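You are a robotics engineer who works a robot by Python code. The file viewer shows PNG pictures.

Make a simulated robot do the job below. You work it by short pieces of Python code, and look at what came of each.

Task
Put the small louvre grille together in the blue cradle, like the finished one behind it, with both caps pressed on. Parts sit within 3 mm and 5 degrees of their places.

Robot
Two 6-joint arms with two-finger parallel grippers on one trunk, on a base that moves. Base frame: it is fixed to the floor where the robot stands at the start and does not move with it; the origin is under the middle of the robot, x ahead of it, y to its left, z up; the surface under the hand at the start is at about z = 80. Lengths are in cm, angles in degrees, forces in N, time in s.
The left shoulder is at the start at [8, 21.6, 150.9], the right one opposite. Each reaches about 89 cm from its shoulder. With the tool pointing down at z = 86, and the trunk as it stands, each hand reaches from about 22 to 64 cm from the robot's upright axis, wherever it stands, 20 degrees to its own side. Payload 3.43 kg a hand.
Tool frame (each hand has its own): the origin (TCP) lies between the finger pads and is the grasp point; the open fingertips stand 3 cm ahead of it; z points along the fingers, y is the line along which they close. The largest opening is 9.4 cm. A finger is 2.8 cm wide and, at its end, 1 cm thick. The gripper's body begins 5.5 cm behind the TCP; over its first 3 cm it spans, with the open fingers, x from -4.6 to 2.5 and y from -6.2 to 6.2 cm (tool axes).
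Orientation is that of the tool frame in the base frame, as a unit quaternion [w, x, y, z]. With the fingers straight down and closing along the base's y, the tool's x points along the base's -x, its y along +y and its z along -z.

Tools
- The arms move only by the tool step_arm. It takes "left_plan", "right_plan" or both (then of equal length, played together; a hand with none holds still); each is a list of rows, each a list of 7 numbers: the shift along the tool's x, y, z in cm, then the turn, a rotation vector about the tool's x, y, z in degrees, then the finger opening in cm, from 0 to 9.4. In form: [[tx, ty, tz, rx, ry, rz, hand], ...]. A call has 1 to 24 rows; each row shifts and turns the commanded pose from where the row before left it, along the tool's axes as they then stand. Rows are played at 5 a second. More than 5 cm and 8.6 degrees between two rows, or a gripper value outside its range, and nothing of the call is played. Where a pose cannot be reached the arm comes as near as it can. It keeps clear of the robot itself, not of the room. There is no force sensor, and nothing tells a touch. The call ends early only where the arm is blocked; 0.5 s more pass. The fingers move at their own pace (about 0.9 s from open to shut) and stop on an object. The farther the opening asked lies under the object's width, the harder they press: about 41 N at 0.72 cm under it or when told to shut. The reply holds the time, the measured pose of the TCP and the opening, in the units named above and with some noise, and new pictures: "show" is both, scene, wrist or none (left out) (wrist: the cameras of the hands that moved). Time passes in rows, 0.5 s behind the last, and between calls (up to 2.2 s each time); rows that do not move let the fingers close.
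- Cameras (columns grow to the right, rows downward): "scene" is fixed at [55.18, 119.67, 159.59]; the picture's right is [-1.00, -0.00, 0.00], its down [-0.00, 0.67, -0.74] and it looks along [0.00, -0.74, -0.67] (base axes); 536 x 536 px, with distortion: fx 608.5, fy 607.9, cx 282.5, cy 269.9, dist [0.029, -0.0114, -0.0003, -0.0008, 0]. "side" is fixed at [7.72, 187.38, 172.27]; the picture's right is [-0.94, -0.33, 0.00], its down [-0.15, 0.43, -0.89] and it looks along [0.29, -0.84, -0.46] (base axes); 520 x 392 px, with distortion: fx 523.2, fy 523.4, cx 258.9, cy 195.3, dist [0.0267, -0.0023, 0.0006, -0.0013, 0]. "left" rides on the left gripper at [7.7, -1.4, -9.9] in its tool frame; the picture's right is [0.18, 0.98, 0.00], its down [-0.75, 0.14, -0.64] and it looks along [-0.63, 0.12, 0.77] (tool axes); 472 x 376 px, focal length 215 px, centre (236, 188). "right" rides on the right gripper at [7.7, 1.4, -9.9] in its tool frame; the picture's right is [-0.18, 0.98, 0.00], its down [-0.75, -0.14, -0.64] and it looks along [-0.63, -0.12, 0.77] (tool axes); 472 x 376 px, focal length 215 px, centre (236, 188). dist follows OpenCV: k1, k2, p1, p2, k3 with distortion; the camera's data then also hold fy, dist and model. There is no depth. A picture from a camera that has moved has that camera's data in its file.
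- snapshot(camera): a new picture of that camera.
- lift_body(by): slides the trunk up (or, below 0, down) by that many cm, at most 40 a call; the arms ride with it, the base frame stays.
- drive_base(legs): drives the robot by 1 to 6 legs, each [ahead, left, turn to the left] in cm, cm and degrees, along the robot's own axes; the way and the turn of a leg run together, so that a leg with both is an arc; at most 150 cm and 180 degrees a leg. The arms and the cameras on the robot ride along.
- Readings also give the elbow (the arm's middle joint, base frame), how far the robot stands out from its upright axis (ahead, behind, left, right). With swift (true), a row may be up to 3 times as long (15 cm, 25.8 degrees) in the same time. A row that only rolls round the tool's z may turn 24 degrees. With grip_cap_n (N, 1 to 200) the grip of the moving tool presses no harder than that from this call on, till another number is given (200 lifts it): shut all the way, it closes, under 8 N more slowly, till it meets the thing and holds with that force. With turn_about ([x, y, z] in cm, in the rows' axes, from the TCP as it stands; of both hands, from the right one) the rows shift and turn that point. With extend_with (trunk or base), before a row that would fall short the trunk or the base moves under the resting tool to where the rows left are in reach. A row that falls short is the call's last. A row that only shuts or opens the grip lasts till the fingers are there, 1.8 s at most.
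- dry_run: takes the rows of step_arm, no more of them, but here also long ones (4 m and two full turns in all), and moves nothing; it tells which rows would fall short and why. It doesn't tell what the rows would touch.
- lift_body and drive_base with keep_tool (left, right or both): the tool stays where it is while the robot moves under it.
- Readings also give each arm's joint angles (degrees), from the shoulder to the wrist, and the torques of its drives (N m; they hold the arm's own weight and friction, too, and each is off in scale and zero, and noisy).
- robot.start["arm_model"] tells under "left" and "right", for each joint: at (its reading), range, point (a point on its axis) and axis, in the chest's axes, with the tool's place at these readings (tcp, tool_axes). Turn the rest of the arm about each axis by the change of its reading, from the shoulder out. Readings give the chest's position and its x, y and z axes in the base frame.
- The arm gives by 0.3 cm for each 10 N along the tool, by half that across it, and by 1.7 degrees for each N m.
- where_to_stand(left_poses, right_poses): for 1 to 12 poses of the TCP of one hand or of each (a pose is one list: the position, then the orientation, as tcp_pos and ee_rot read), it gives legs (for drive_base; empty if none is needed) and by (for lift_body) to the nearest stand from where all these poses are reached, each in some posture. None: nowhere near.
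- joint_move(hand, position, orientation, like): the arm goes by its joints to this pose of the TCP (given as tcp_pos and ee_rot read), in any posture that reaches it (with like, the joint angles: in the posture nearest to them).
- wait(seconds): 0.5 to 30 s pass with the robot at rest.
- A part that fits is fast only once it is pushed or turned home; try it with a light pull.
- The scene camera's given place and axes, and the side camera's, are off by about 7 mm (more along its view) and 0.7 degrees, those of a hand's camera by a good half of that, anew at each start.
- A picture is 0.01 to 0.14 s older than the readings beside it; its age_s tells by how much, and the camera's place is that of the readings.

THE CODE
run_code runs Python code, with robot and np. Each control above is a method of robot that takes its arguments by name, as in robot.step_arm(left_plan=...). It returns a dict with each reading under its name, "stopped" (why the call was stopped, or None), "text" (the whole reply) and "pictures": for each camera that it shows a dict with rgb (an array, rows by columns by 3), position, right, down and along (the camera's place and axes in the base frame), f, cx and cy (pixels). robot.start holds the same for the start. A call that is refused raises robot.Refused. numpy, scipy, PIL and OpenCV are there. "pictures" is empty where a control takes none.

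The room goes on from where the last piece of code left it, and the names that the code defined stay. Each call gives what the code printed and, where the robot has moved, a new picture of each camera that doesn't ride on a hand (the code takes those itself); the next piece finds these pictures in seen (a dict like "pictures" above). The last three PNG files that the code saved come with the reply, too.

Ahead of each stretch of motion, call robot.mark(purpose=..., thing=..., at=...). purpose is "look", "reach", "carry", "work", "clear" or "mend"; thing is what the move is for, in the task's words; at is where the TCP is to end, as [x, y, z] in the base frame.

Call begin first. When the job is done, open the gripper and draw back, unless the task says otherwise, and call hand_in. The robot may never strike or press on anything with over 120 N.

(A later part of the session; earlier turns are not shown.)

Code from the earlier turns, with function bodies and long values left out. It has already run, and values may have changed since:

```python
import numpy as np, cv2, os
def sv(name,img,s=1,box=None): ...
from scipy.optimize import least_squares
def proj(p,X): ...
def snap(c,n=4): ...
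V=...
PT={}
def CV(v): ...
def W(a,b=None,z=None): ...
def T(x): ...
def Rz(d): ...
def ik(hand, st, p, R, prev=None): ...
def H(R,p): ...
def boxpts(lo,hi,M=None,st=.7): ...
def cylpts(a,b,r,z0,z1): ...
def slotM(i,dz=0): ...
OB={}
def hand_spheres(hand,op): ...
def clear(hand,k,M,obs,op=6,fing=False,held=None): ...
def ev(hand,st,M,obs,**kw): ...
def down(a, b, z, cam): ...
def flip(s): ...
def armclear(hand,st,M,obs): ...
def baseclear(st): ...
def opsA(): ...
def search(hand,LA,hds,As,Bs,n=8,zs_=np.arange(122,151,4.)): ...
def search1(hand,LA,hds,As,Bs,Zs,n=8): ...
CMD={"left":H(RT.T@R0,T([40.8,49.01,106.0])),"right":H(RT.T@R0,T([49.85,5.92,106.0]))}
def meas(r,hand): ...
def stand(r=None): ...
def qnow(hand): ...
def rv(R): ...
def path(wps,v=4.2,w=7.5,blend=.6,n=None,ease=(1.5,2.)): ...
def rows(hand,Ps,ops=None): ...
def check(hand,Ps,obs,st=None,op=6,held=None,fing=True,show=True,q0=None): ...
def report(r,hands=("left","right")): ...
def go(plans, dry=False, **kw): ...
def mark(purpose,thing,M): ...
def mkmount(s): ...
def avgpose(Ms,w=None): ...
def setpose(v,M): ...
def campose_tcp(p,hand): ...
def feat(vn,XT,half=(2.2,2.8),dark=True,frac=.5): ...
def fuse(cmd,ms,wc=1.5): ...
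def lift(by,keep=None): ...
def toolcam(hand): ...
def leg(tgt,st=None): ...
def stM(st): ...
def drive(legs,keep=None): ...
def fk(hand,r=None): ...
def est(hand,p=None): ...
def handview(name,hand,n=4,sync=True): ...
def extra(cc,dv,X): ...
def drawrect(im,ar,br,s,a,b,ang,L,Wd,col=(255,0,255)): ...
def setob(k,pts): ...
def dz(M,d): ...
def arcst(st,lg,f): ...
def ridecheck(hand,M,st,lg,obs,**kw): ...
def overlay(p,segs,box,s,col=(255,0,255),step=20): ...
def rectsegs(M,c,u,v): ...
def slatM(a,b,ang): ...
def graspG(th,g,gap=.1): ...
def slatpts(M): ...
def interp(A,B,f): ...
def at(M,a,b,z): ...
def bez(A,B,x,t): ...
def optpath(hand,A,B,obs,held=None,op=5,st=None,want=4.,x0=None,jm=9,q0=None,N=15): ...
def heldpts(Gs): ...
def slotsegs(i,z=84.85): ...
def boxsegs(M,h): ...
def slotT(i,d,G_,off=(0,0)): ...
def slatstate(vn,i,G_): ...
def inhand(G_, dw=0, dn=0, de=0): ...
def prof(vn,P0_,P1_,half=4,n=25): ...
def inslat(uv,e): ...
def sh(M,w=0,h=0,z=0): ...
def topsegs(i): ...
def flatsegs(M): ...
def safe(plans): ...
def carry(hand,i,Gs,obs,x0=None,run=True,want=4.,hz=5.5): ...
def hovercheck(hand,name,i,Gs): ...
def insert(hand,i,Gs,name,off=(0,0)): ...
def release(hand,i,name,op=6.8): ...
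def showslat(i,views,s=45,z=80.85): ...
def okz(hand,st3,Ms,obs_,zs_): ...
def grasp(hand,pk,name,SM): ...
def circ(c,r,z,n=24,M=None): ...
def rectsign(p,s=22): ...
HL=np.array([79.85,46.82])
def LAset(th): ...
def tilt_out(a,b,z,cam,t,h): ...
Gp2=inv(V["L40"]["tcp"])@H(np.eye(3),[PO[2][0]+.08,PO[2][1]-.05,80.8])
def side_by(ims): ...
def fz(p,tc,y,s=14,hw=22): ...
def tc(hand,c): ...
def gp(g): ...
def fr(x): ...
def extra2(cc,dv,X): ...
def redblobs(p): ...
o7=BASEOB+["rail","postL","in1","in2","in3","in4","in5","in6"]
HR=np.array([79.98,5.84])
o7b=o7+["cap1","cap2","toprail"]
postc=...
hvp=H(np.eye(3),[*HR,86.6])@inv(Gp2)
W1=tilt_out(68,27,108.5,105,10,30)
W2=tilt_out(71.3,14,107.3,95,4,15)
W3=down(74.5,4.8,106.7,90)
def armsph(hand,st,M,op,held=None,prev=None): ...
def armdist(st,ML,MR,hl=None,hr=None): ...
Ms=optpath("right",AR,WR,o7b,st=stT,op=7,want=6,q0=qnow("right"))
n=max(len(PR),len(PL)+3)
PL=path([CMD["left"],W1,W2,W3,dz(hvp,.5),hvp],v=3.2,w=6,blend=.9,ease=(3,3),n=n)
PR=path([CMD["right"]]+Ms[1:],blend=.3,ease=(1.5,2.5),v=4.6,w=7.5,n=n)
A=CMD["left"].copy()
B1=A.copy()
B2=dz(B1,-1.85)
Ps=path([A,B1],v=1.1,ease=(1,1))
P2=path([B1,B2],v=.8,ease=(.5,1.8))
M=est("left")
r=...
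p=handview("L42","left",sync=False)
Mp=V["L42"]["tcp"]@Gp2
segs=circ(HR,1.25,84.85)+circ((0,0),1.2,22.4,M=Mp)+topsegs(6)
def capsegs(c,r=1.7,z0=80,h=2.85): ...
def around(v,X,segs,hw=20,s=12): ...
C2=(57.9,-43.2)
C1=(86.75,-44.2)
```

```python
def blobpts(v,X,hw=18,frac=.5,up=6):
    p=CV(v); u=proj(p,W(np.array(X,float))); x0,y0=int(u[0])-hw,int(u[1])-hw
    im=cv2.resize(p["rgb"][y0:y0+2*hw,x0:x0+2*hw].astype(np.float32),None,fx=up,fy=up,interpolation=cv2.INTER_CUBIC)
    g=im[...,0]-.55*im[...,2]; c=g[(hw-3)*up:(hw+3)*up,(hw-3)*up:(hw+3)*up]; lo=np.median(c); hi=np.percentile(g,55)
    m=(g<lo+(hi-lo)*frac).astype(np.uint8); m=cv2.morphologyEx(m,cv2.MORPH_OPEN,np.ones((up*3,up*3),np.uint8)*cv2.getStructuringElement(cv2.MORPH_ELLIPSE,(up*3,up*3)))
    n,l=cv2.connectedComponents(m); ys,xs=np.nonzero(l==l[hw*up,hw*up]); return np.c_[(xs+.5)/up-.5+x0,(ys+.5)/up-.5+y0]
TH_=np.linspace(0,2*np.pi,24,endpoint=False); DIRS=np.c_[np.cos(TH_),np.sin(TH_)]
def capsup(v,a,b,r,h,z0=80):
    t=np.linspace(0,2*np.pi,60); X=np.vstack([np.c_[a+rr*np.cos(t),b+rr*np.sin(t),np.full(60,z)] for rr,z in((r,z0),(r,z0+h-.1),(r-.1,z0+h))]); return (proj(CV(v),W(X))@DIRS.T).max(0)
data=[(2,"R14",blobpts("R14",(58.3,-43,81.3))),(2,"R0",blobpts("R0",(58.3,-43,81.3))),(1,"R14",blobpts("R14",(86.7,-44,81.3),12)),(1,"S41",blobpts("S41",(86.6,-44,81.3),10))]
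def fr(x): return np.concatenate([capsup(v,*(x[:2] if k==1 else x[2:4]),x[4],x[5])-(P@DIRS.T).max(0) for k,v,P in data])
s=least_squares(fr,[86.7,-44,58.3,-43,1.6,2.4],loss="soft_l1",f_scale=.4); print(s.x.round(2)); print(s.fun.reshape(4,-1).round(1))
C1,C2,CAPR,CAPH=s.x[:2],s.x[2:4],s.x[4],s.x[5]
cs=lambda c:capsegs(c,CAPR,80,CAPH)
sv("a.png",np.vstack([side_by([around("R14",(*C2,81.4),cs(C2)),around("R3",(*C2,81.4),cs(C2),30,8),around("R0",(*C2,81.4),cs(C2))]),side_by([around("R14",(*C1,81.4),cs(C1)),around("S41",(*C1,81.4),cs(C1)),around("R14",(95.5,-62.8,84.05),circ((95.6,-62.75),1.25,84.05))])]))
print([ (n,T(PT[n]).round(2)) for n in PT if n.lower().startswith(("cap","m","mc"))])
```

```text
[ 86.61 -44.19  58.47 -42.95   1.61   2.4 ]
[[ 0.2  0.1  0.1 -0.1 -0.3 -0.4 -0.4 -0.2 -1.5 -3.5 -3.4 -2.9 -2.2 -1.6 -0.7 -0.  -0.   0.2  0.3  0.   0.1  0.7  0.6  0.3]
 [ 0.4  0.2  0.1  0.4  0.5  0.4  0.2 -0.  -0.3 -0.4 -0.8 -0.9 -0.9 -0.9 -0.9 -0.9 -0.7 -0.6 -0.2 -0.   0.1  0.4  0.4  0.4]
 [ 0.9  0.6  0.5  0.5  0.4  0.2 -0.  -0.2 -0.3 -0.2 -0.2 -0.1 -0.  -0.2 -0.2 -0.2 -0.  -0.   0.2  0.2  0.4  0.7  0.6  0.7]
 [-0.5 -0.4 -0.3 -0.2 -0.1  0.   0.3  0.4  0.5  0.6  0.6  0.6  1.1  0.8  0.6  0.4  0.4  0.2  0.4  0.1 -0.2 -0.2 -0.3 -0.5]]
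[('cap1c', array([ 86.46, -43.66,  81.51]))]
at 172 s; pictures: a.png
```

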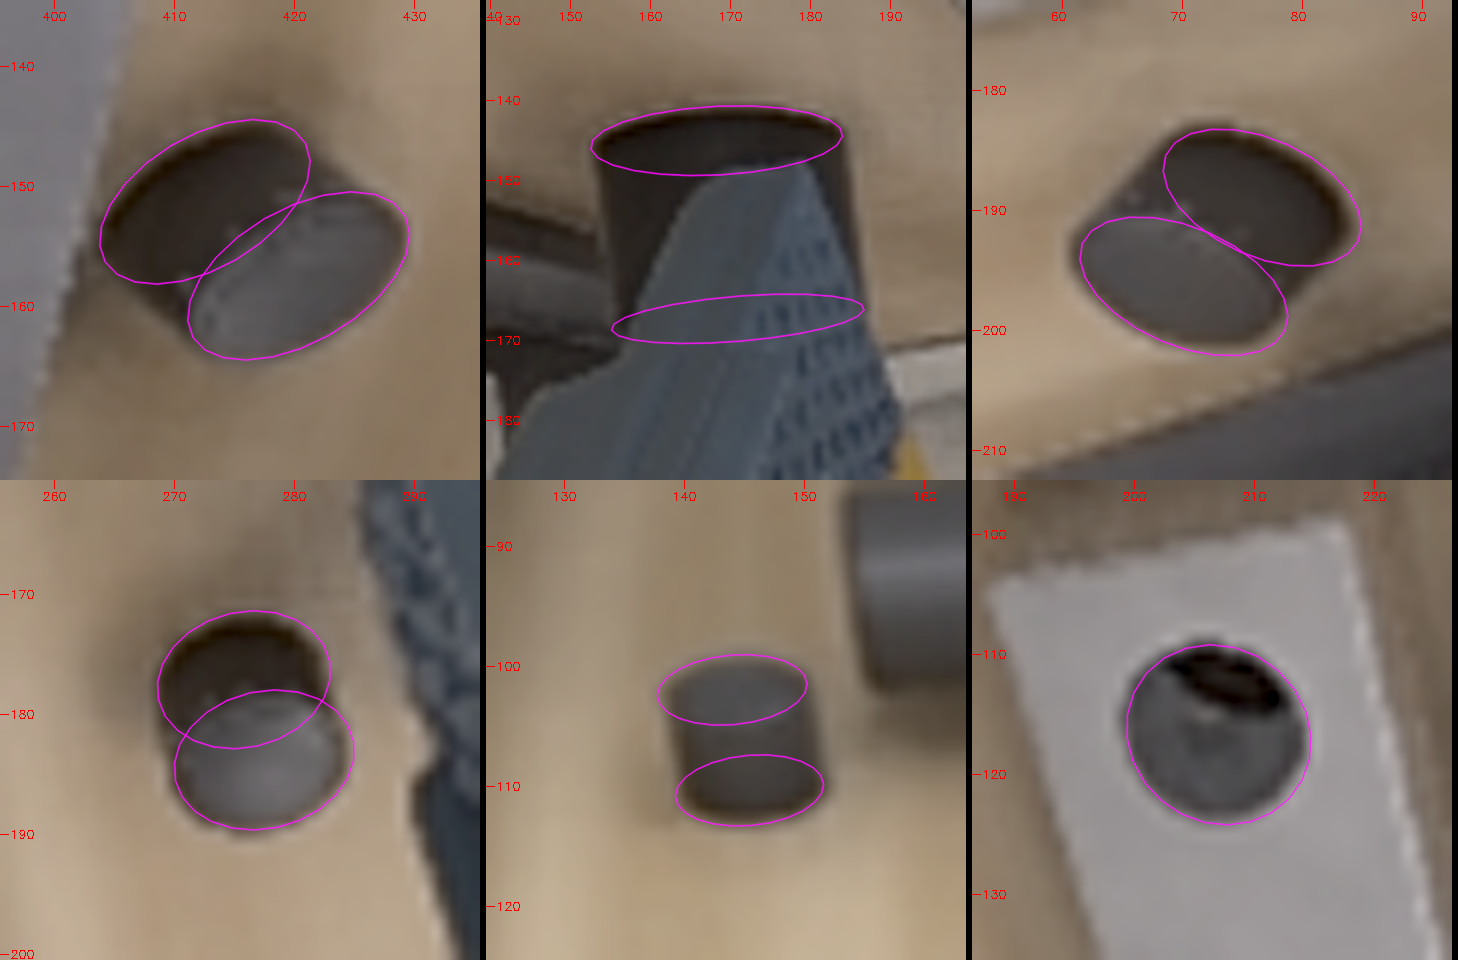

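```python
print({n:T(PT[n]).round(2).tolist() for n in PT})
X=OB["model"]; print(X.min(0),X.max(0))
for c in [(104,54.5,102.5),(104,13.5,102.5)]:
    out=[]
    for v in V:
        p=CV(v); u=proj(p,W(np.array(c))); h_,w_=p["rgb"].shape[:2]
        if 10<u[0]<w_-10 and 10<u[1]<(h_-10 if v[0] not in "LR" else 235) and v[0] in "LR": out.append((v,u.round(0).tolist(),round(float(np.linalg.norm(T(p["position"])-c)))))
    print(c,out)
```

```text
{'hR': [57.72, 25.48, 84.03], 's6': [57.71, 31.03, 84.03], 's5': [57.73, 36.99, 84.03], 's4': [57.75, 43.0, 84.02], 's3': [57.76, 48.99, 84.02], 's2': [57.77, 55.01, 84.03], 's1': [57.84, 61.02, 84.03], 'hL': [57.85, 66.48, 84.03], 'rolY1': [48.89, 21.34, 81.64], 'rolY2': [67.11, 32.51, 81.63], 'rolB1': [69.4, 46.09, 81.63], 'hb1': [66.04, 63.37, 81.11], 'hb2': [66.05, 57.19, 81.11], 'hb3': [80.81, 63.34, 81.11], 'cb1': [76.21, 51.24, 81.1], 'cb2': [83.58, 51.21, 81.11], 'pTop1': [76.95, 60.23, 103.25], 'pTop2': [69.76, 60.27, 103.25], 'signBL': [49.45, 16.18, 80.5], 'hb4': [80.8, 57.2, 81.11], 'tH1': [99.53, -22.0, 84.05], 'tH2': [95.49, -62.79, 84.05], 'rolB2': [101.49, -2.72, 81.63], 'signTR': [64.12, -26.92, 106.19], 'signTL': [64.58, 15.55, 106.18], 'cap1c': [86.46, -43.66, 81.51], 'knob1': [85.57, -29.14, 81.63], 'knob2': [103.93, -15.09, 81.59], 'fcap': [103.92, 13.68, 102.34], 'fb1': [101.29, 9.61, 81.1], 'wfb': [77.91, -32.75, 80.81], 'cb3': [83.65, 1.5, 81.11], 'cb4': [76.25, 1.37, 81.11], 'tabFR': [43.67, -83.38, 80.28], 'tabBR': [109.15, -83.59, 80.28], 'armH1': [63.39, -69.15, 82.86], 'armH2': [73.38, -69.09, 82.86], 'sl6c': [49.98, -31.54, 81.28], 'signBase': [68.64, 15.83, 79.93], 'estop': [11.33, 13.3, 28.06], 'cs1': [79.86, 41.34, 84.88], 'cs2': [79.85, 35.34, 84.88], 'cs3': [79.89, 29.34, 84.88], 'stA': [76.16, 41.53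, 80.86], 'cs5': [79.92, 17.3, 84.88], 'cs4': [79.91, 23.31, 84.88]}
[101.5  11.   80. ] [106.5  57.  103.8]
(104, 54.5, 102.5) [('R3', [192.0, 234.0], 132)]
(104, 13.5, 102.5) []
at 172 s; pictures: none, as the robot has not moved
```

```python
def modsegs(a0=103.95,b0=34.15,zt=100.8,zc=103.55,yaw=0):
    M=H(Rz(yaw),[a0,b0,0]); s=[]
    for z in(zt,zt-4,84.8):
        P=np.array([[-2.5,-23,z,1],[2.5,-23,z,1],[2.5,23,z,1],[-2.5,23,z,1]])@M.T; s+=[(P[i,:3],P[(i+1)%4,:3]) for i in range(4)]
    for y in(-20.5,20.5):
        c=(M@[0,y,0,1])[:2]; s+=circ(c,1.6,zc)+circ(c,1.6,zc-2.4)
    return s
sg=modsegs()
g=lambda im:(255*(im/255.)**.7).astype(np.uint8)
sv("a.png",side_by([g(overlay(CV("S41"),sg,(0,135,80,235),9)),g(overlay(CV("D41"),sg,(100,125,180,225),9))]))
sv("b.png",g(overlay(CV("L34"),sg,(352,90,472,260),7)))
```

```text
at 172 s; pictures: a.png, b.png
```

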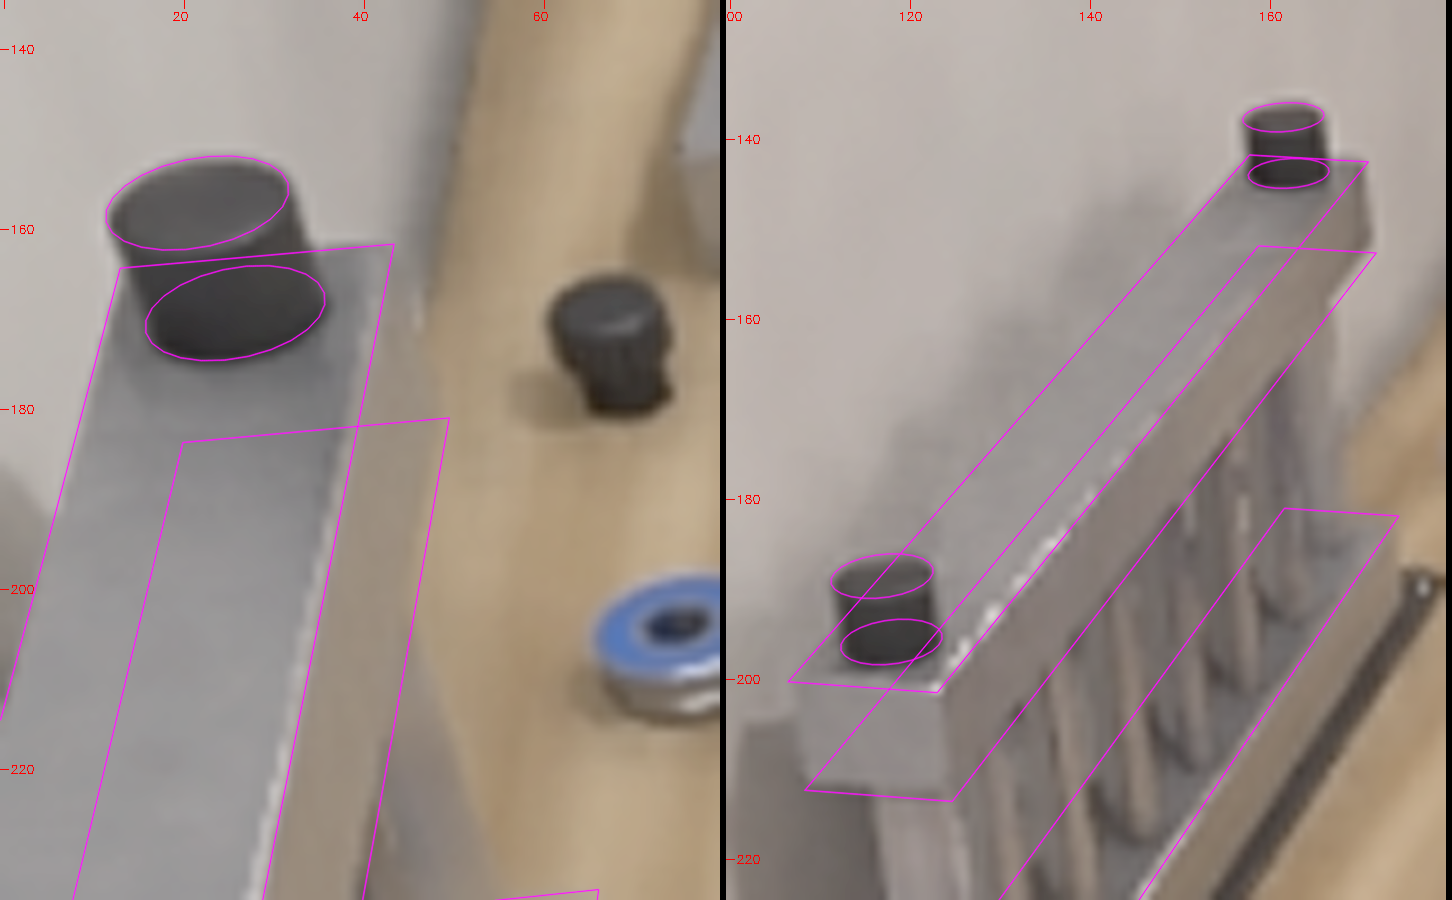

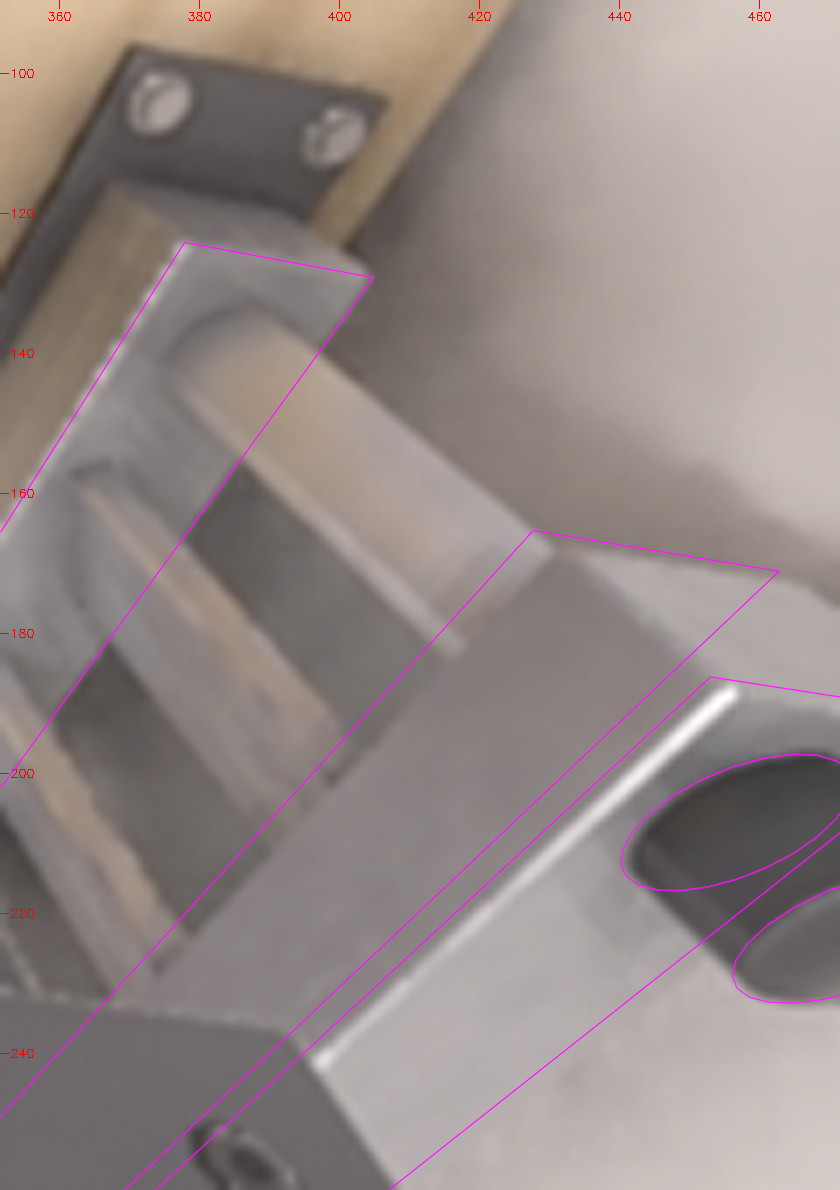

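```python
setob("cap1",cylpts(*C1,1.62,80,82.4)); setob("cap2",cylpts(*C2,1.62,80,82.4))
o8=o7+["postR","cap1","cap2","toprail"]
st=stand(); A0=CMD["left"].copy(); A0[2,3]=100.03
pkc2=down(*C2,83.7,160); hc2=dz(pkc2,15.5)
for z,M in((st[3],hc2),(st[3]-11.5,dz(hc2,-11.5)),(st[3]-11.5,pkc2)): print(ev("left",st[:3]+(z,),M,[o for o in o8 if o!="cap2"],op=5.5),armdist(st[:3]+(z,),M,dz(CMD["right"],z-st[3])))
U=dz(A0,7.2)
Ms=optpath("left",U,hc2,o8,op=5.3,want=5,q0=qnow("left"),x0=[3,-5,8,6,-5,14]+[0]*6,N=19)
Pl=path([A0]+Ms,v=4.0,w=7.5,blend=.35,ease=(1.5,2.5))
check("left",Pl,o8,op=5.3)
print([armdist(st,M,CMD["right"]) for M in Pl])
go({"left":([A0,A0]+Pl,5.3)},dry=True)
```

```text
{'q': array([-65.,  35.,  56.,  -0., -91.,  30.]), 'D': np.float64(63.6), 'marg': 24, 'cl': (10.3, 'sign', 'body'), 'el': array([ 38., -18., 123.])} 2.6
{'q': array([-65.,  35.,  56.,  -0., -91.,  30.]), 'D': np.float64(63.6), 'marg': 24, 'cl': (6.8, 'feeder', 'body'), 'el': array([ 38., -18., 111.])} 2.6
{'q': array([-65.,  37.,  45.,  -0., -82.,  30.]), 'D': np.float64(65.6), 'marg': 33, 'cl': (4.1, 'feeder', 'body'), 'el': array([ 39., -19., 112.])} 4.8
opt [ 8.7 -5.7  2.9  8.6 -5.1  4.6 -0.9 -1.7 -0.1  0.2  2.4 -2.2] 43.3
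0 [ 80.    5.9 101.3] [ -9.  39.  53.  -0. -92. -96.] (1.4, 'postR', 'fing')
1 [ 80.    5.9 104.8] [ -9.  38.  60.  -0. -98. -96.] (1.5, 'postR', 'fing')
2 [ 80.1   4.4 107.1] [ -10.   38.   64.   -0. -102.  -93.] (1.8, 'postR', 'fing')
3 [ 80.2   0.8 107.3] [ -14.   38.   65.    0. -103.  -85.] (3.5, 'postR', 'fing')
4 [ 80.1  -3.  107.2] [ -18.   38.   65.    0. -102.  -77.] (6.2, 'postR', 'fing')
5 [ 79.8  -6.8 107.2] [ -21.   38.   65.    0. -102.  -68.] (9.4, 'postR', 'fing')
6 [ 79.3 -10.5 107. ] [ -25.   38.   65.    0. -102.  -60.] (10.0, 'sign', 'fing')
7 [ 78.6 -14.2 106.8] [ -29.   38.   64.   -0. -102.  -51.] (9.3, 'sign', 'fing')
8 [ 77.5 -17.8 106.6] [ -33.   38.   63.   -0. -101.  -42.] (8.4, 'sign', 'fing')
9 [ 76.3 -21.3 106.2] [ -37.   38.   62.   -1. -101.  -33.] (7.2, 'sign', 'fing')
10 [ 74.7 -24.7 105.7] [ -41.   38.   61.   -1. -100.  -24.] (5.7, 'sign', 'fing')
11 [ 72.9 -28.  105.1] [-45.  38.  60.  -1. -99. -15.] (4.9, 'sign', 'fing')
12 [ 70.8 -31.  104.3] [-48.  38.  59.  -1. -99.  -7.] (6.1, 'sign', 'fing')
13 [ 68.5 -33.9 103.5] [-52.  38.  58.  -1. -98.   2.] (5.4, 'sign', 'fing')
14 [ 66.  -36.6 102.5] [-55.  37.  58.  -0. -96.  10.] (4.9, 'sign', 'body')
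15 [ 63.4 -39.1 101.4] [-59.  36.  57.  -0. -95.  17.] (5.9, 'sign', 'body')
16 [ 60.8 -41.2 100.2] [-62.  36.  56.  -0. -93.  25.] (8.2, 'sign', 'body')
17 [ 59.  -42.5  99.5] [-65.  35.  56.  -0. -91.  29.] (9.7, 'sign', 'body')
18 [ 58.5 -42.9  99.2] [-65.  35.  56.   0. -91.  30.] (10.0, 'feeder', 'fing')
left rows 19 clear (1.4, 'postR', 'fing', 0) joint margin 12 maxD 64.2 max dq 9
[31.3, 31.3, 31.2, 31.0, 30.6, 30.2, 29.6, 29.0, 28.3, 25.0, 21.2, 17.6, 14.0, 10.8, 7.9, 5.2, 3.4, 2.7, 2.6]
left hand would fall short: row 18, 19, 20, 21 (row 18: the arm would meet the robot's body; short by 2.4 cm and 3.0 degrees; no clear posture reaches the last pose from here; it does with the base -7.1 cm ahead and -7.1 to the left; it does with the tool turned by [-30.0, 5.0, 0.0] degrees about the base axes; with extend_with the robot looks for a place from which the rows are in reach)
at 172 s; pictures: scene, side
```

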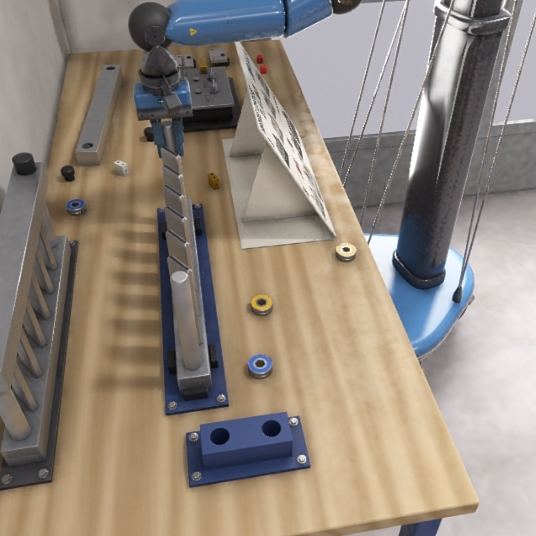

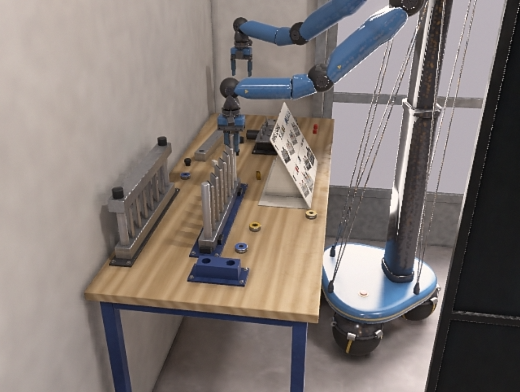

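```python
for W_ in (down(85,-75,109,-95.6),down(78,-81,109,-100)):
    PR=path([CMD["right"],W_],n=len(Pl)-4); PR=PR+[PR[-1]]*6
    print(ev("right",st,W_,o8),armdist(st,hc2,W_))
    go({"left":([A0,A0]+Pl,5.3),"right":(PR,7)},dry=True)
for t in(15,25):
    M=tilt_out(*C2,99.2,140,t,-40); print(t,ev("left",st,M,o8),armdist(st,M,CMD["right"]))
    go({"left":(path([A0,U,Ms[12],M],n=20),5.3)},dry=True)
```

```text
{'q': array([  48.,   46.,   53.,    0.,  -99., -118.]), 'D': np.float64(64.3), 'marg': 16, 'cl': (18.9, 'wall', 'body'), 'el': array([ 58., -58., 128.])} 5.5
left hand would fall short: row 18, 19, 20, 21 (row 18: the arm would meet the robot's body; short by 2.4 cm and 3.0 degrees; no clear posture reaches the last pose from here; it does with the base -7.1 cm ahead and -7.1 to the left; it does with the tool turned by [-30.0, 5.0, 0.0] degrees about the base axes; with extend_with the robot looks for a place from which the rows are in reach)
{'q': array([  57.,   42.,   61.,    0., -103., -122.]), 'D': np.float64(62.5), 'marg': 12, 'cl': (25.9, 'wall', 'body'), 'el': array([ 54., -60., 126.])} 7.7
left hand would fall short: row 18, 19, 20, 21 (row 18: the arm would meet the robot's body; short by 2.4 cm and 3.0 degrees; no clear posture reaches the last pose from here; it does with the base -7.1 cm ahead and -7.1 to the left; it does with the tool turned by [-30.0, 5.0, 0.0] degrees about the base axes; with extend_with the robot looks for a place from which the rows are in reach)
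15 {'q': array([-66.,  24.,  72.,  -3., -82.,  12.]), 'D': np.float64(59.5), 'marg': 33, 'cl': (9.5, 'sign', 'body'), 'el': array([ 35., -14., 119.])} 7.1
left hand would fall short: row 17, 18, 19, 20 (row 17: the arm would meet the robot's body; short by 1.7 cm and 1.0 degrees; no clear posture reaches the last pose from here; it does with the base -7.1 cm ahead and -7.1 to the left; it does with the tool turned by [-25.0, 14.0, -8.0] degrees about the base axes; with extend_with the robot looks for a place from which the rows are in reach)
25 {'q': array([-67.,  19.,  79.,  -5., -73.,  13.]), 'D': np.float64(57.4), 'marg': 40, 'cl': (9.0, 'sign', 'body'), 'el': array([ 32., -12., 117.])} 10.4
left hand would fall short: row 17, 18, 19, 20 (row 17: the arm would meet the robot's body; short by 1.7 cm and 2.0 degrees; no clear posture reaches the last pose from here; it does with the base -7.1 cm ahead and -7.1 to the left; it does with the tool turned by [-24.0, 13.0, -13.0] degrees about the base axes; with extend_with the robot looks for a place from which the rows are in reach)
at 172 s; pictures: scene, side
```

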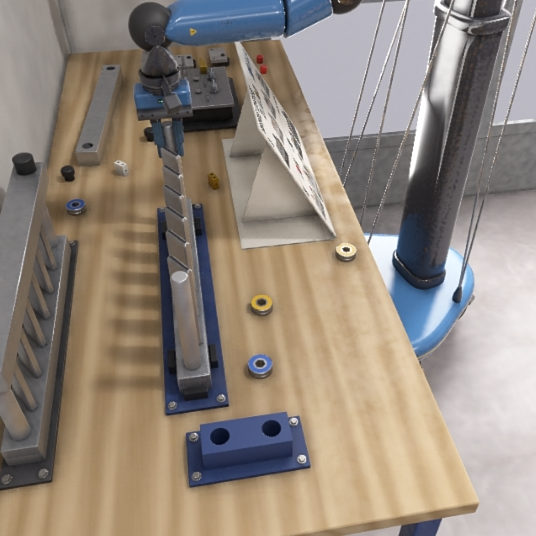

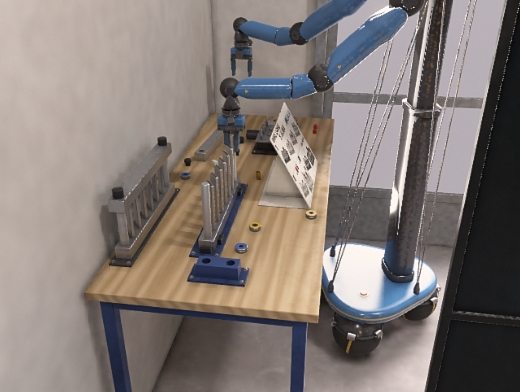

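```python
zs_=np.array([134,138,142,146,150.5]); res=[]
def tdown(a,b,z,h,t): return tilt_out(a,b,z,h+180,t,h)   # camera toward the robot, leaning back by t
oR=o7+["postR"]
for hd in (10,15,20,25,30,35):
  for a in (16,19,22,25):
    for bb in np.arange(2,28,4.):
        bc=baseclear((a,bb,hd))
        if bc<5: continue
        s3=(a,bb,hd)
        A_=dict(rail=okz("right",s3,[down(79.9,26.32,101.5,-90),down(79.9,26.32,108.8,-90)],oR,zs_))
        A_["capL"]=okz("right",s3,[tdown(*HL,104.8,48,0),tdown(*HL,109,48,0)],oR,zs_)
        A_["c2"]=okz("right",s3,[down(*C2,83.7,160),down(*C2,90,160)],oR,zs_)
        m={k:v.max() for k,v in A_.items()}; j=np.min(list(A_.values()),0)
        res.append((j.max(),(a,float(bb),hd),float(bc),zs_[j.argmax()]," ".join("%s:%.1f@%d-%d"%(k,m[k],zs_[v>min(m[k]-.5,3)].min(),zs_[v>min(m[k]-.5,3)].max()) for k,v in A_.items())))
for r_ in sorted(res,key=lambda r:-r[0])[:10]: print(round(r_[0],1),r_[1:])
for r_,z,t,h in((45,122,45,45),(48,120,40,45),(50,118,30,42)):
    M=tilt_out(23.1+r_*np.cos(np.radians(h)),r_*np.sin(np.radians(h)),z,h+85,t,h); print(M[:3,3].round(1),ev("left",st,M,o8),ev("left",st[:3]+(122,),dz(M,-28.5),o8))
```

```text
-0.6 ((25, 18.0, 20), 8.3, np.float64(150.5), 'rail:-0.6@150-150 capL:8.6@146-150 c2:7.3@138-150')
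-1.1 ((22, 14.0, 35), 9.8, np.float64(150.5), 'rail:-1.1@150-150 capL:7.5@146-150 c2:1.9@138-150')
-1.1 ((25, 10.0, 35), 6.8, np.float64(150.5), 'rail:-1.1@150-150 capL:8.9@146-150 c2:1.0@138-150')
-1.3 ((25, 14.0, 30), 7.2, np.float64(150.5), 'rail:-1.3@150-150 capL:7.6@146-150 c2:3.7@138-150')
-1.4 ((25, 18.0, 25), 7.7, np.float64(150.5), 'rail:-1.4@150-150 capL:6.5@146-150 c2:6.5@138-150')
-2.0 ((25, 14.0, 35), 6.8, np.float64(150.5), 'rail:-2.0@150-150 capL:5.7@150-150 c2:0.2@134-150')
-2.5 ((19, 18.0, 25), 13.7, np.float64(146.0), 'rail:0.9@150-150 capL:7.4@142-146 c2:7.4@138-146')
-2.8 ((22, 22.0, 15), 11.1, np.float64(146.0), 'rail:0.6@150-150 capL:6.2@142-146 c2:7.5@134-146')
-2.8 ((22, 18.0, 20), 11.3, np.float64(146.0), 'rail:0.6@150-150 capL:7.3@142-146 c2:7.0@138-146')
-3.1 ((25, 18.0, 15), 8.1, np.float64(146.0), 'rail:0.3@150-150 capL:7.3@142-146 c2:7.6@138-150')
[ 54.9  31.8 122. ] {'q': array([ 30.,   5., 134.,   0., -94., -95.]), 'D': np.float64(33.7), 'marg': 13, 'cl': (23.0, 'sign', 'body'), 'el': array([ 28.,   5., 115.])} {'q': array([ 30.,   5., 134.,   0., -94., -95.]), 'D': np.float64(33.7), 'marg': 13, 'cl': (9.5, 'sign', 'box'), 'el': array([28.,  5., 86.])}
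[ 57.   33.9 120. ] {'q': array([ 30.,  10., 125.,   0., -96., -95.]), 'D': np.float64(38.0), 'marg': 19, 'cl': (21.8, 'sign', 'body'), 'el': array([ 30.,   7., 116.])} {'q': array([ 30.,  10., 125.,   0., -96., -95.]), 'D': np.float64(37.9), 'marg': 19, 'cl': (10.0, 'sign', 'box'), 'el': array([30.,  7., 87.])}
[ 60.3  33.5 118. ] {'q': array([  27.,   17.,  116.,    0., -103.,  -95.]), 'D': np.float64(42.5), 'marg': 12, 'cl': (19.8, 'sign', 'body'), 'el': array([ 33.,   9., 117.])} {'q': array([  27.,   17.,  116.,    0., -103.,  -95.]), 'D': np.float64(42.5), 'marg': 12, 'cl': (6.1, 'table', 'fore'), 'el': array([33.,  9., 88.])}
at 172 s; pictures: none, as the robot has not moved
```

```python
res=[]; zs_=np.array([142,146,148,150.5])
for hd in (10,15,20,25,30):
  for a in (16,18,20,22,24):
    for bb in np.arange(0,24,3.):
        bc=baseclear((a,bb,hd))
        if bc<5: continue
        s3=(a,bb,hd)
        A_=dict(rail=okz("right",s3,[down(79.9,26.32,100.5,-90),down(79.9,26.32,108,-90)],oR,zs_))
        A_["capL"]=okz("right",s3,[tdown(*HL,104.6,48,20),tdown(*HL,109,48,20)],oR,zs_)
        A_["c2"]=okz("right",s3,[tdown(*C2,83.7,-20,20),tdown(*C2,90,-20,20)],oR,zs_)
        m={k:v.max() for k,v in A_.items()}; j=np.min(list(A_.values()),0)
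        res.append((j.max(),(a,float(bb),hd),float(bc),zs_[j.argmax()]," ".join("%s:%.1f@%d-%d"%(k,m[k],zs_[v>min(m[k]-.5,3)].min(),zs_[v>min(m[k]-.5,3)].max()) for k,v in A_.items())))
for r_ in sorted(res,key=lambda r:-r[0])[:10]: print(round(r_[0],1),r_[1:])
PK2=tilt_out(57,33.9,120,130,40,45)
U=dz(A0,7.3)
Ml=optpath("left",U,PK2,o8,op=5.3,want=5,q0=qnow("left"),x0=[0,-3,5,0,0,2]+[0]*6,N=15)
Pl=path([A0]+Ml,v=3.8,w=7,blend=.35,ease=(1.5,2.5)); check("left",Pl,o8,op=5.3)
TR=H(Rz(-5.5),[97.6,-42.4,80.05]); pkr=down(97.6,-42.4,83.4,-95.5); hr=dz(pkr,5.2+28.5)
Pr=path([CMD["right"],hr],n=len(Pl)); check("right",Pr,o8,op=7,show=False)
go({"left":([A0,A0]+Pl,5.3),"right":([CMD["right"]]*2+Pr,7)},dry=True)
```

```text
4.4 ((18, 18.0, 15), 15.1, np.float64(150.5), 'rail:4.4@150-150 capL:16.8@142-150 c2:10.8@142-150')
4.3 ((16, 18.0, 20), 17.3, np.float64(150.5), 'rail:4.3@150-150 capL:16.8@142-150 c2:10.9@142-150')
4.1 ((18, 15.0, 20), 15.3, np.float64(150.5), 'rail:4.1@150-150 capL:16.8@142-150 c2:10.6@142-150')
3.9 ((16, 15.0, 25), 16.7, np.float64(150.5), 'rail:3.9@150-150 capL:16.6@142-150 c2:9.2@142-150')
3.7 ((16, 12.0, 30), 16.2, np.float64(150.5), 'rail:3.7@150-150 capL:16.3@142-150 c2:6.3@142-150')
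3.6 ((20, 21.0, 10), 12.1, np.float64(150.5), 'rail:3.6@150-150 capL:16.0@142-150 c2:10.8@142-150')
3.5 ((22, 18.0, 10), 10.1, np.float64(150.5), 'rail:3.5@150-150 capL:15.9@142-150 c2:10.5@142-150')
3.5 ((24, 15.0, 10), 8.1, np.float64(150.5), 'rail:3.5@150-150 capL:16.2@142-150 c2:10.2@142-150')
3.3 ((20, 18.0, 15), 13.1, np.float64(150.5), 'rail:3.3@150-150 capL:15.6@142-150 c2:10.5@142-150')
3.2 ((22, 15.0, 15), 11.1, np.float64(150.5), 'rail:3.2@150-150 capL:15.7@142-150 c2:10.2@142-150')
opt [ 2.7  1.8  2.3  0.1  0.1 -0.9 -1.6  0.1 -0.2  0.  -0.3  0.1] 27.2
0 [ 80.    5.9 101.2] [ -9.  39.  53.  -0. -92. -96.] (1.4, 'postR', 'fing')
1 [ 80.    5.9 104.5] [ -9.  38.  59.  -0. -98. -96.] (1.4, 'postR', 'fing')
2 [ 79.7   6.6 107.5] [  -8.   37.   66.   -1. -103.  -96.] (1.9, 'postR', 'fing')
3 [ 78.3   9.2 109.2] [  -6.   34.   76.   -2. -105.  -95.] (3.8, 'postR', 'fing')
4 [ 76.6  12.  110.6] [  -3.   30.   84.   -3. -106.  -95.] (6.6, 'postR', 'fing')
5 [ 74.6  14.7 111.8] [  -0.   27.   92.   -3. -106.  -95.] (7.0, 'sign', 'fing')
6 [ 72.5  17.3 112.9] [   3.   23.   99.   -4. -106.  -95.] (5.9, 'sign', 'fing')
7 [ 70.3  19.8 113.9] [   6.   20.  105.   -4. -105.  -95.] (5.5, 'sign', 'fing')
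8 [ 67.9  22.3 114.8] [  10.   18.  110.   -4. -104.  -95.] (6.7, 'sign', 'fing')
9 [ 65.6  24.7 115.8] [  14.   15.  114.   -4. -103.  -95.] (8.9, 'sign', 'fing')
10 [ 63.2  27.1 116.8] [  18.   13.  118.   -3. -101.  -95.] (11.6, 'sign', 'fing')
11 [ 60.9  29.6 117.8] [ 22.  12. 121.  -2. -99. -95.] (14.6, 'sign', 'fing')
12 [ 58.7  31.9 119. ] [ 26.  11. 124.  -1. -97. -95.] (17.7, 'sign', 'fing')
13 [ 57.4  33.4 119.7] [ 29.  10. 125.  -0. -96. -95.] (19.7, 'sign', 'fing')
14 [ 57.   33.9 120. ] [ 30.  10. 126.   0. -96. -95.] (20.4, 'sign', 'fing')
left rows 15 clear (1.4, 'postR', 'fing', 0) joint margin 9 maxD 64.2 max dq 9
right rows 15 clear (6.3, 'wall', 'body', 14) joint margin 9 maxD 64.8 max dq 2
every row is in reach
at 172 s; pictures: scene, side
```

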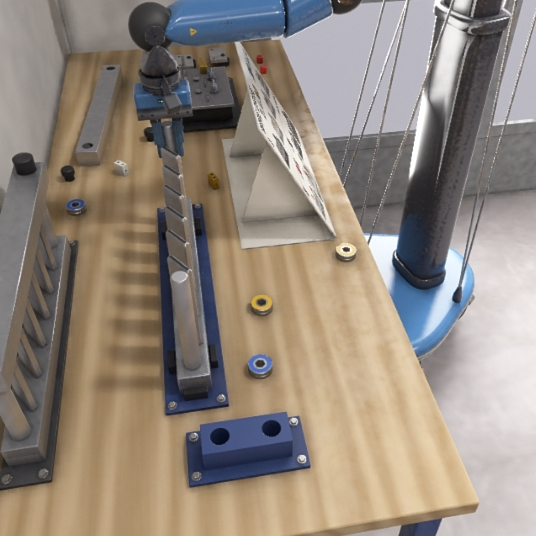

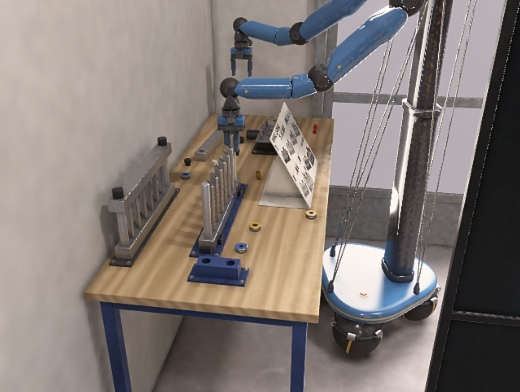

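```python
Ml=optpath("left",dz(A0,8.0),PK2,o8,op=5.3,want=5,q0=qnow("left"),x0=[2.7,1.8,2.3,0,0,-.9]+[0]*6,N=15)
Pl=path([A0]+Ml,v=3.8,w=7,blend=.35,ease=(1.5,2.5)); check("left",Pl,o8,op=5.3,show=False)
Pr=path([CMD["right"],hr],n=len(Pl)+2)
pl={"left":([A0,A0]+Pl,[0]+[5.3]*(len(Pl)+1)),"right":(Pr,7.4)}
# keep the right hand still while the left fingers open, so that this row lasts till they are there
Pr=path([CMD["right"],hr],n=len(Pl)); pl["right"]=([CMD["right"].copy()]*2+Pr,[7,7]+[7.4]*len(Pr))
safe(pl); mark("clear","second post",PK2); r=go(pl)
p=handview("R15","right"); pL=handview("L43","left")
def railsegs(M,top=4.0):
    P=np.array([[-2.5,-23,top,1],[2.5,-23,top,1],[2.5,23,top,1],[-2.5,23,top,1]])@M.T; s=[(P[i,:3],P[(i+1)%4,:3]) for i in range(4)]
    return s+circ((0,20.5),1.25,top,M=M)+circ((0,-20.5),1.25,top,M=M)
sv("a.png",overlay(p,railsegs(TR),(180,50,300,240),6))
allsegs=sum([topsegs(j) for j in range(1,7)],[])+circ(HL,1.2,103.2)+circ(HR,1.2,103.2)
sv("b.png",overlay(pL,allsegs,(0,0,472,376),2.5))
V["S45"]=dict(snap("scene",4),cam="scene"); sv("c.png",overlay(CV("S45"),allsegs,(140,110,220,300),6))
```

```text
opt [ 2.5  1.7  1.7  0.2  0.1 -0.8 -2.4  0.2 -0.1  0.1 -0.3  0.1] 27.0
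left rows 15 clear (1.4, 'postR', 'fing', 0) joint margin 9 maxD 64.2 max dq 10
left T [ 57.    33.83 120.09] meas-cmd [-0.   -0.07  0.09] [ 0.5  -0.1   0.16] grip 5.29 q [ 30.    9.7 126.4  -0.3 -95.8 -95.1]
right T [ 97.65 -42.31 117.12] meas-cmd [0.05 0.09 0.02] [-0.37  0.3   0.01] grip 7.37 q [  15.5   55.2   50.    -0.3 -105.4  -85.3]
t 176.3 stand [ 20.91 -22.81  14.94 150.52]
right est [ 97.66 -42.33 117.18] spread [[-0.01, 0.02, -0.06], [0.06, -0.02, 0.08], [-0.07, 0.0, -0.04]] [[-0.05, 0.05, -0.08], [0.02, -0.02, 0.02], [0.04, -0.04, 0.08]]
R15 est-cmd [0.06 0.07 0.08] [-0.32  0.24  0.08]
left est [ 56.89  33.82 120.12] spread [[0.1, 0.02, -0.03], [-0.0, -0.03, 0.03], [-0.14, 0.02, 0.01]] [[0.05, -0.01, 0.08], [-0.04, -0.03, -0.07], [-0.03, 0.07, -0.01]]
L43 est-cmd [-0.11 -0.08  0.12] [ 0.44 -0.09  0.09]
at 176 s; pictures: scene, side, a.png, b.png, c.png
```

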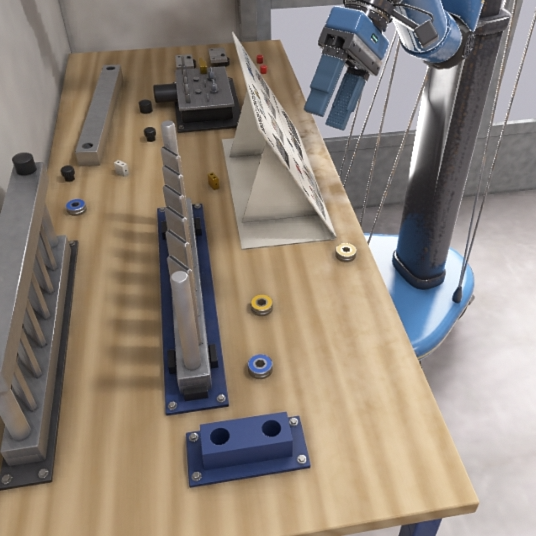

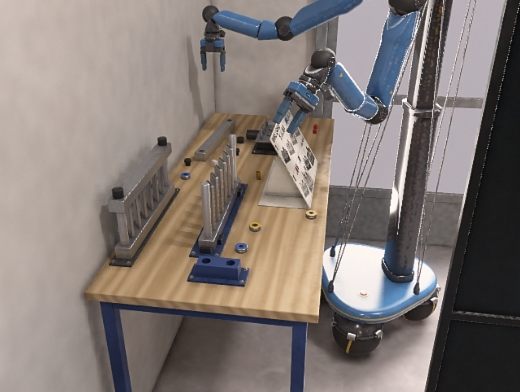

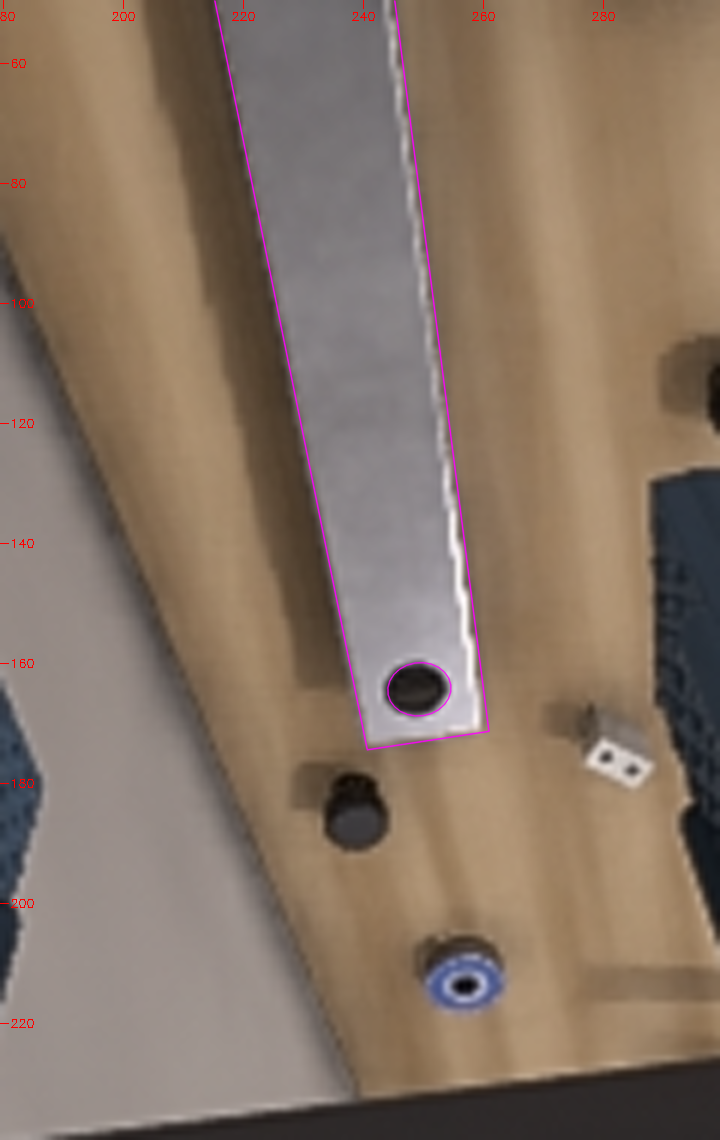

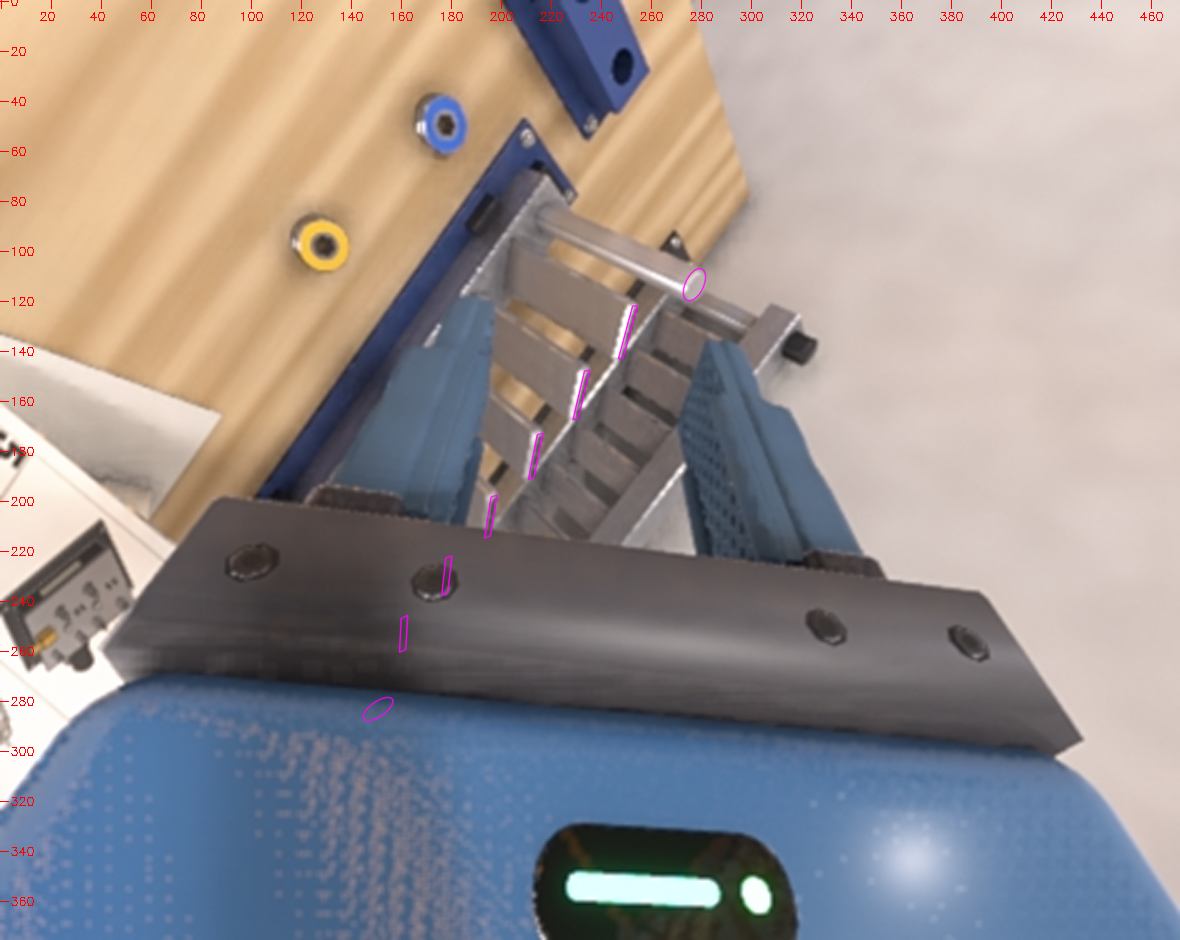

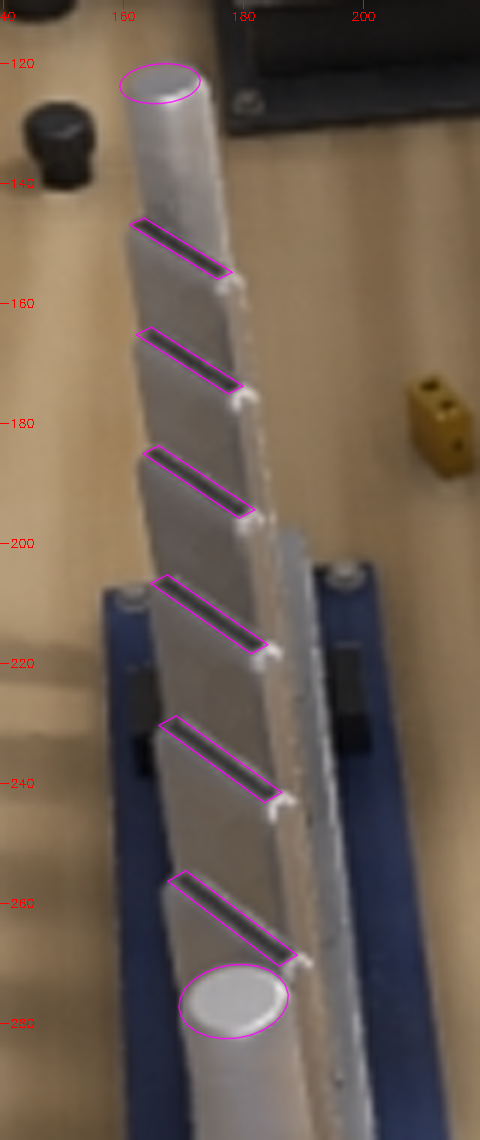

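```python
for v,X in(("R14",(95.62,-62.8,84.05)),("R15",(99.6,-22,84.05)),("S45",(99.6,-22,84.05)),("S45",(95.62,-62.8,84.05)),("D41",(99.6,-22,84.05))):
    uv,X2,sz,an=feat(v,np.array(X),half=(1.9,1.9),frac=.5); print(v,X2.round(2),sz.round(2))
st=stand()
for d in(-10,-20,-28.5): print(ev("right",st[:3]+(st[3]+d,),dz(CMD["right"],d),o8,op=7.4)["cl"],ev("left",st[:3]+(st[3]+d,),dz(CMD["left"],d),o8)["cl"])
print(ev("right",st[:3]+(st[3]-28.5,),pkr,o8[:-1],op=7.4),ev("right",st[:3]+(st[3]-30,),pkr,o8[:-1],op=7.4))
print(robot.where_to_stand.__doc__)
```

```text
R14 [ 95.65 -62.83  84.05] [2.43 2.43]
R15 [ 99.75 -22.03  84.05] [2.38 2.33]
S45 [ 99.51 -21.96  84.05] [2.47 2.42]
S45 [ 95.44 -62.58  84.05] [2.2  1.87]
D41 [ 99.54 -22.02  84.05] [1.96 1.95]
(6.2, 'wall', 'body') (16.4, 'sign', 'box')
(6.2, 'wall', 'body') (12.3, 'sign', 'box')
(6.2, 'wall', 'body') (9.9, 'sign', 'box')
{'q': array([ 16.,  54.,  43.,   0., -97., -85.]), 'D': np.float64(66.0), 'marg': 18, 'cl': (6.3, 'wall', 'body'), 'el': array([ 66., -42., 104.])} {'q': array([  16.,   54.,   46.,    0., -100.,  -85.]), 'D': np.float64(65.6), 'marg': 15, 'cl': (5.2, 'feeder', 'fore'), 'el': array([ 66., -42., 102.])}
None
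at 176 s; pictures: none, as the robot has not moved
```

```python
TR=H(Rz(-5.74),[97.70,-42.43,80.05]); pkr=down(97.70,-42.43,83.45,-95.74)
mark("reach","top rail",pkr)
r=lift(-28.5)
p=handview("R16","right"); print(r["right_joint torques"])
sv("a.png",overlay(p,railsegs(TR),(100,0,380,260),4.3))
```

```text
left T [56.89 33.87 91.61] meas-cmd [-0.    0.06 -0.01] [0.03 0.17 0.  ] grip 5.29 q [ 30.    9.6 126.2  -0.4 -95.4 -95.1]
right T [ 97.67 -42.43  88.61] meas-cmd [ 0.01 -0.1  -0.07] [-0.05  0.05 -0.08] grip 7.37 q [  15.6   55.3   49.5   -0.3 -105.   -85.3]
t 180.2 stand [ 20.93 -22.93  14.94 122.25]
right est [ 97.74 -42.48  88.7 ] spread [[-0.07, 0.05, -0.09], [0.11, 0.01, 0.07], [-0.06, -0.08, 0.02]] [[-0.05, 0.04, -0.04], [0.03, 0.01, 0.02], [0.04, -0.07, 0.02]]
R16 est-cmd [ 0.08 -0.15  0.02] [ 0.    0.01 -0.04]
[0.5, 27.99, -0.04, 4.53, -0.04, 0.09, -0.02]
at 180 s; pictures: scene, side, a.png
```

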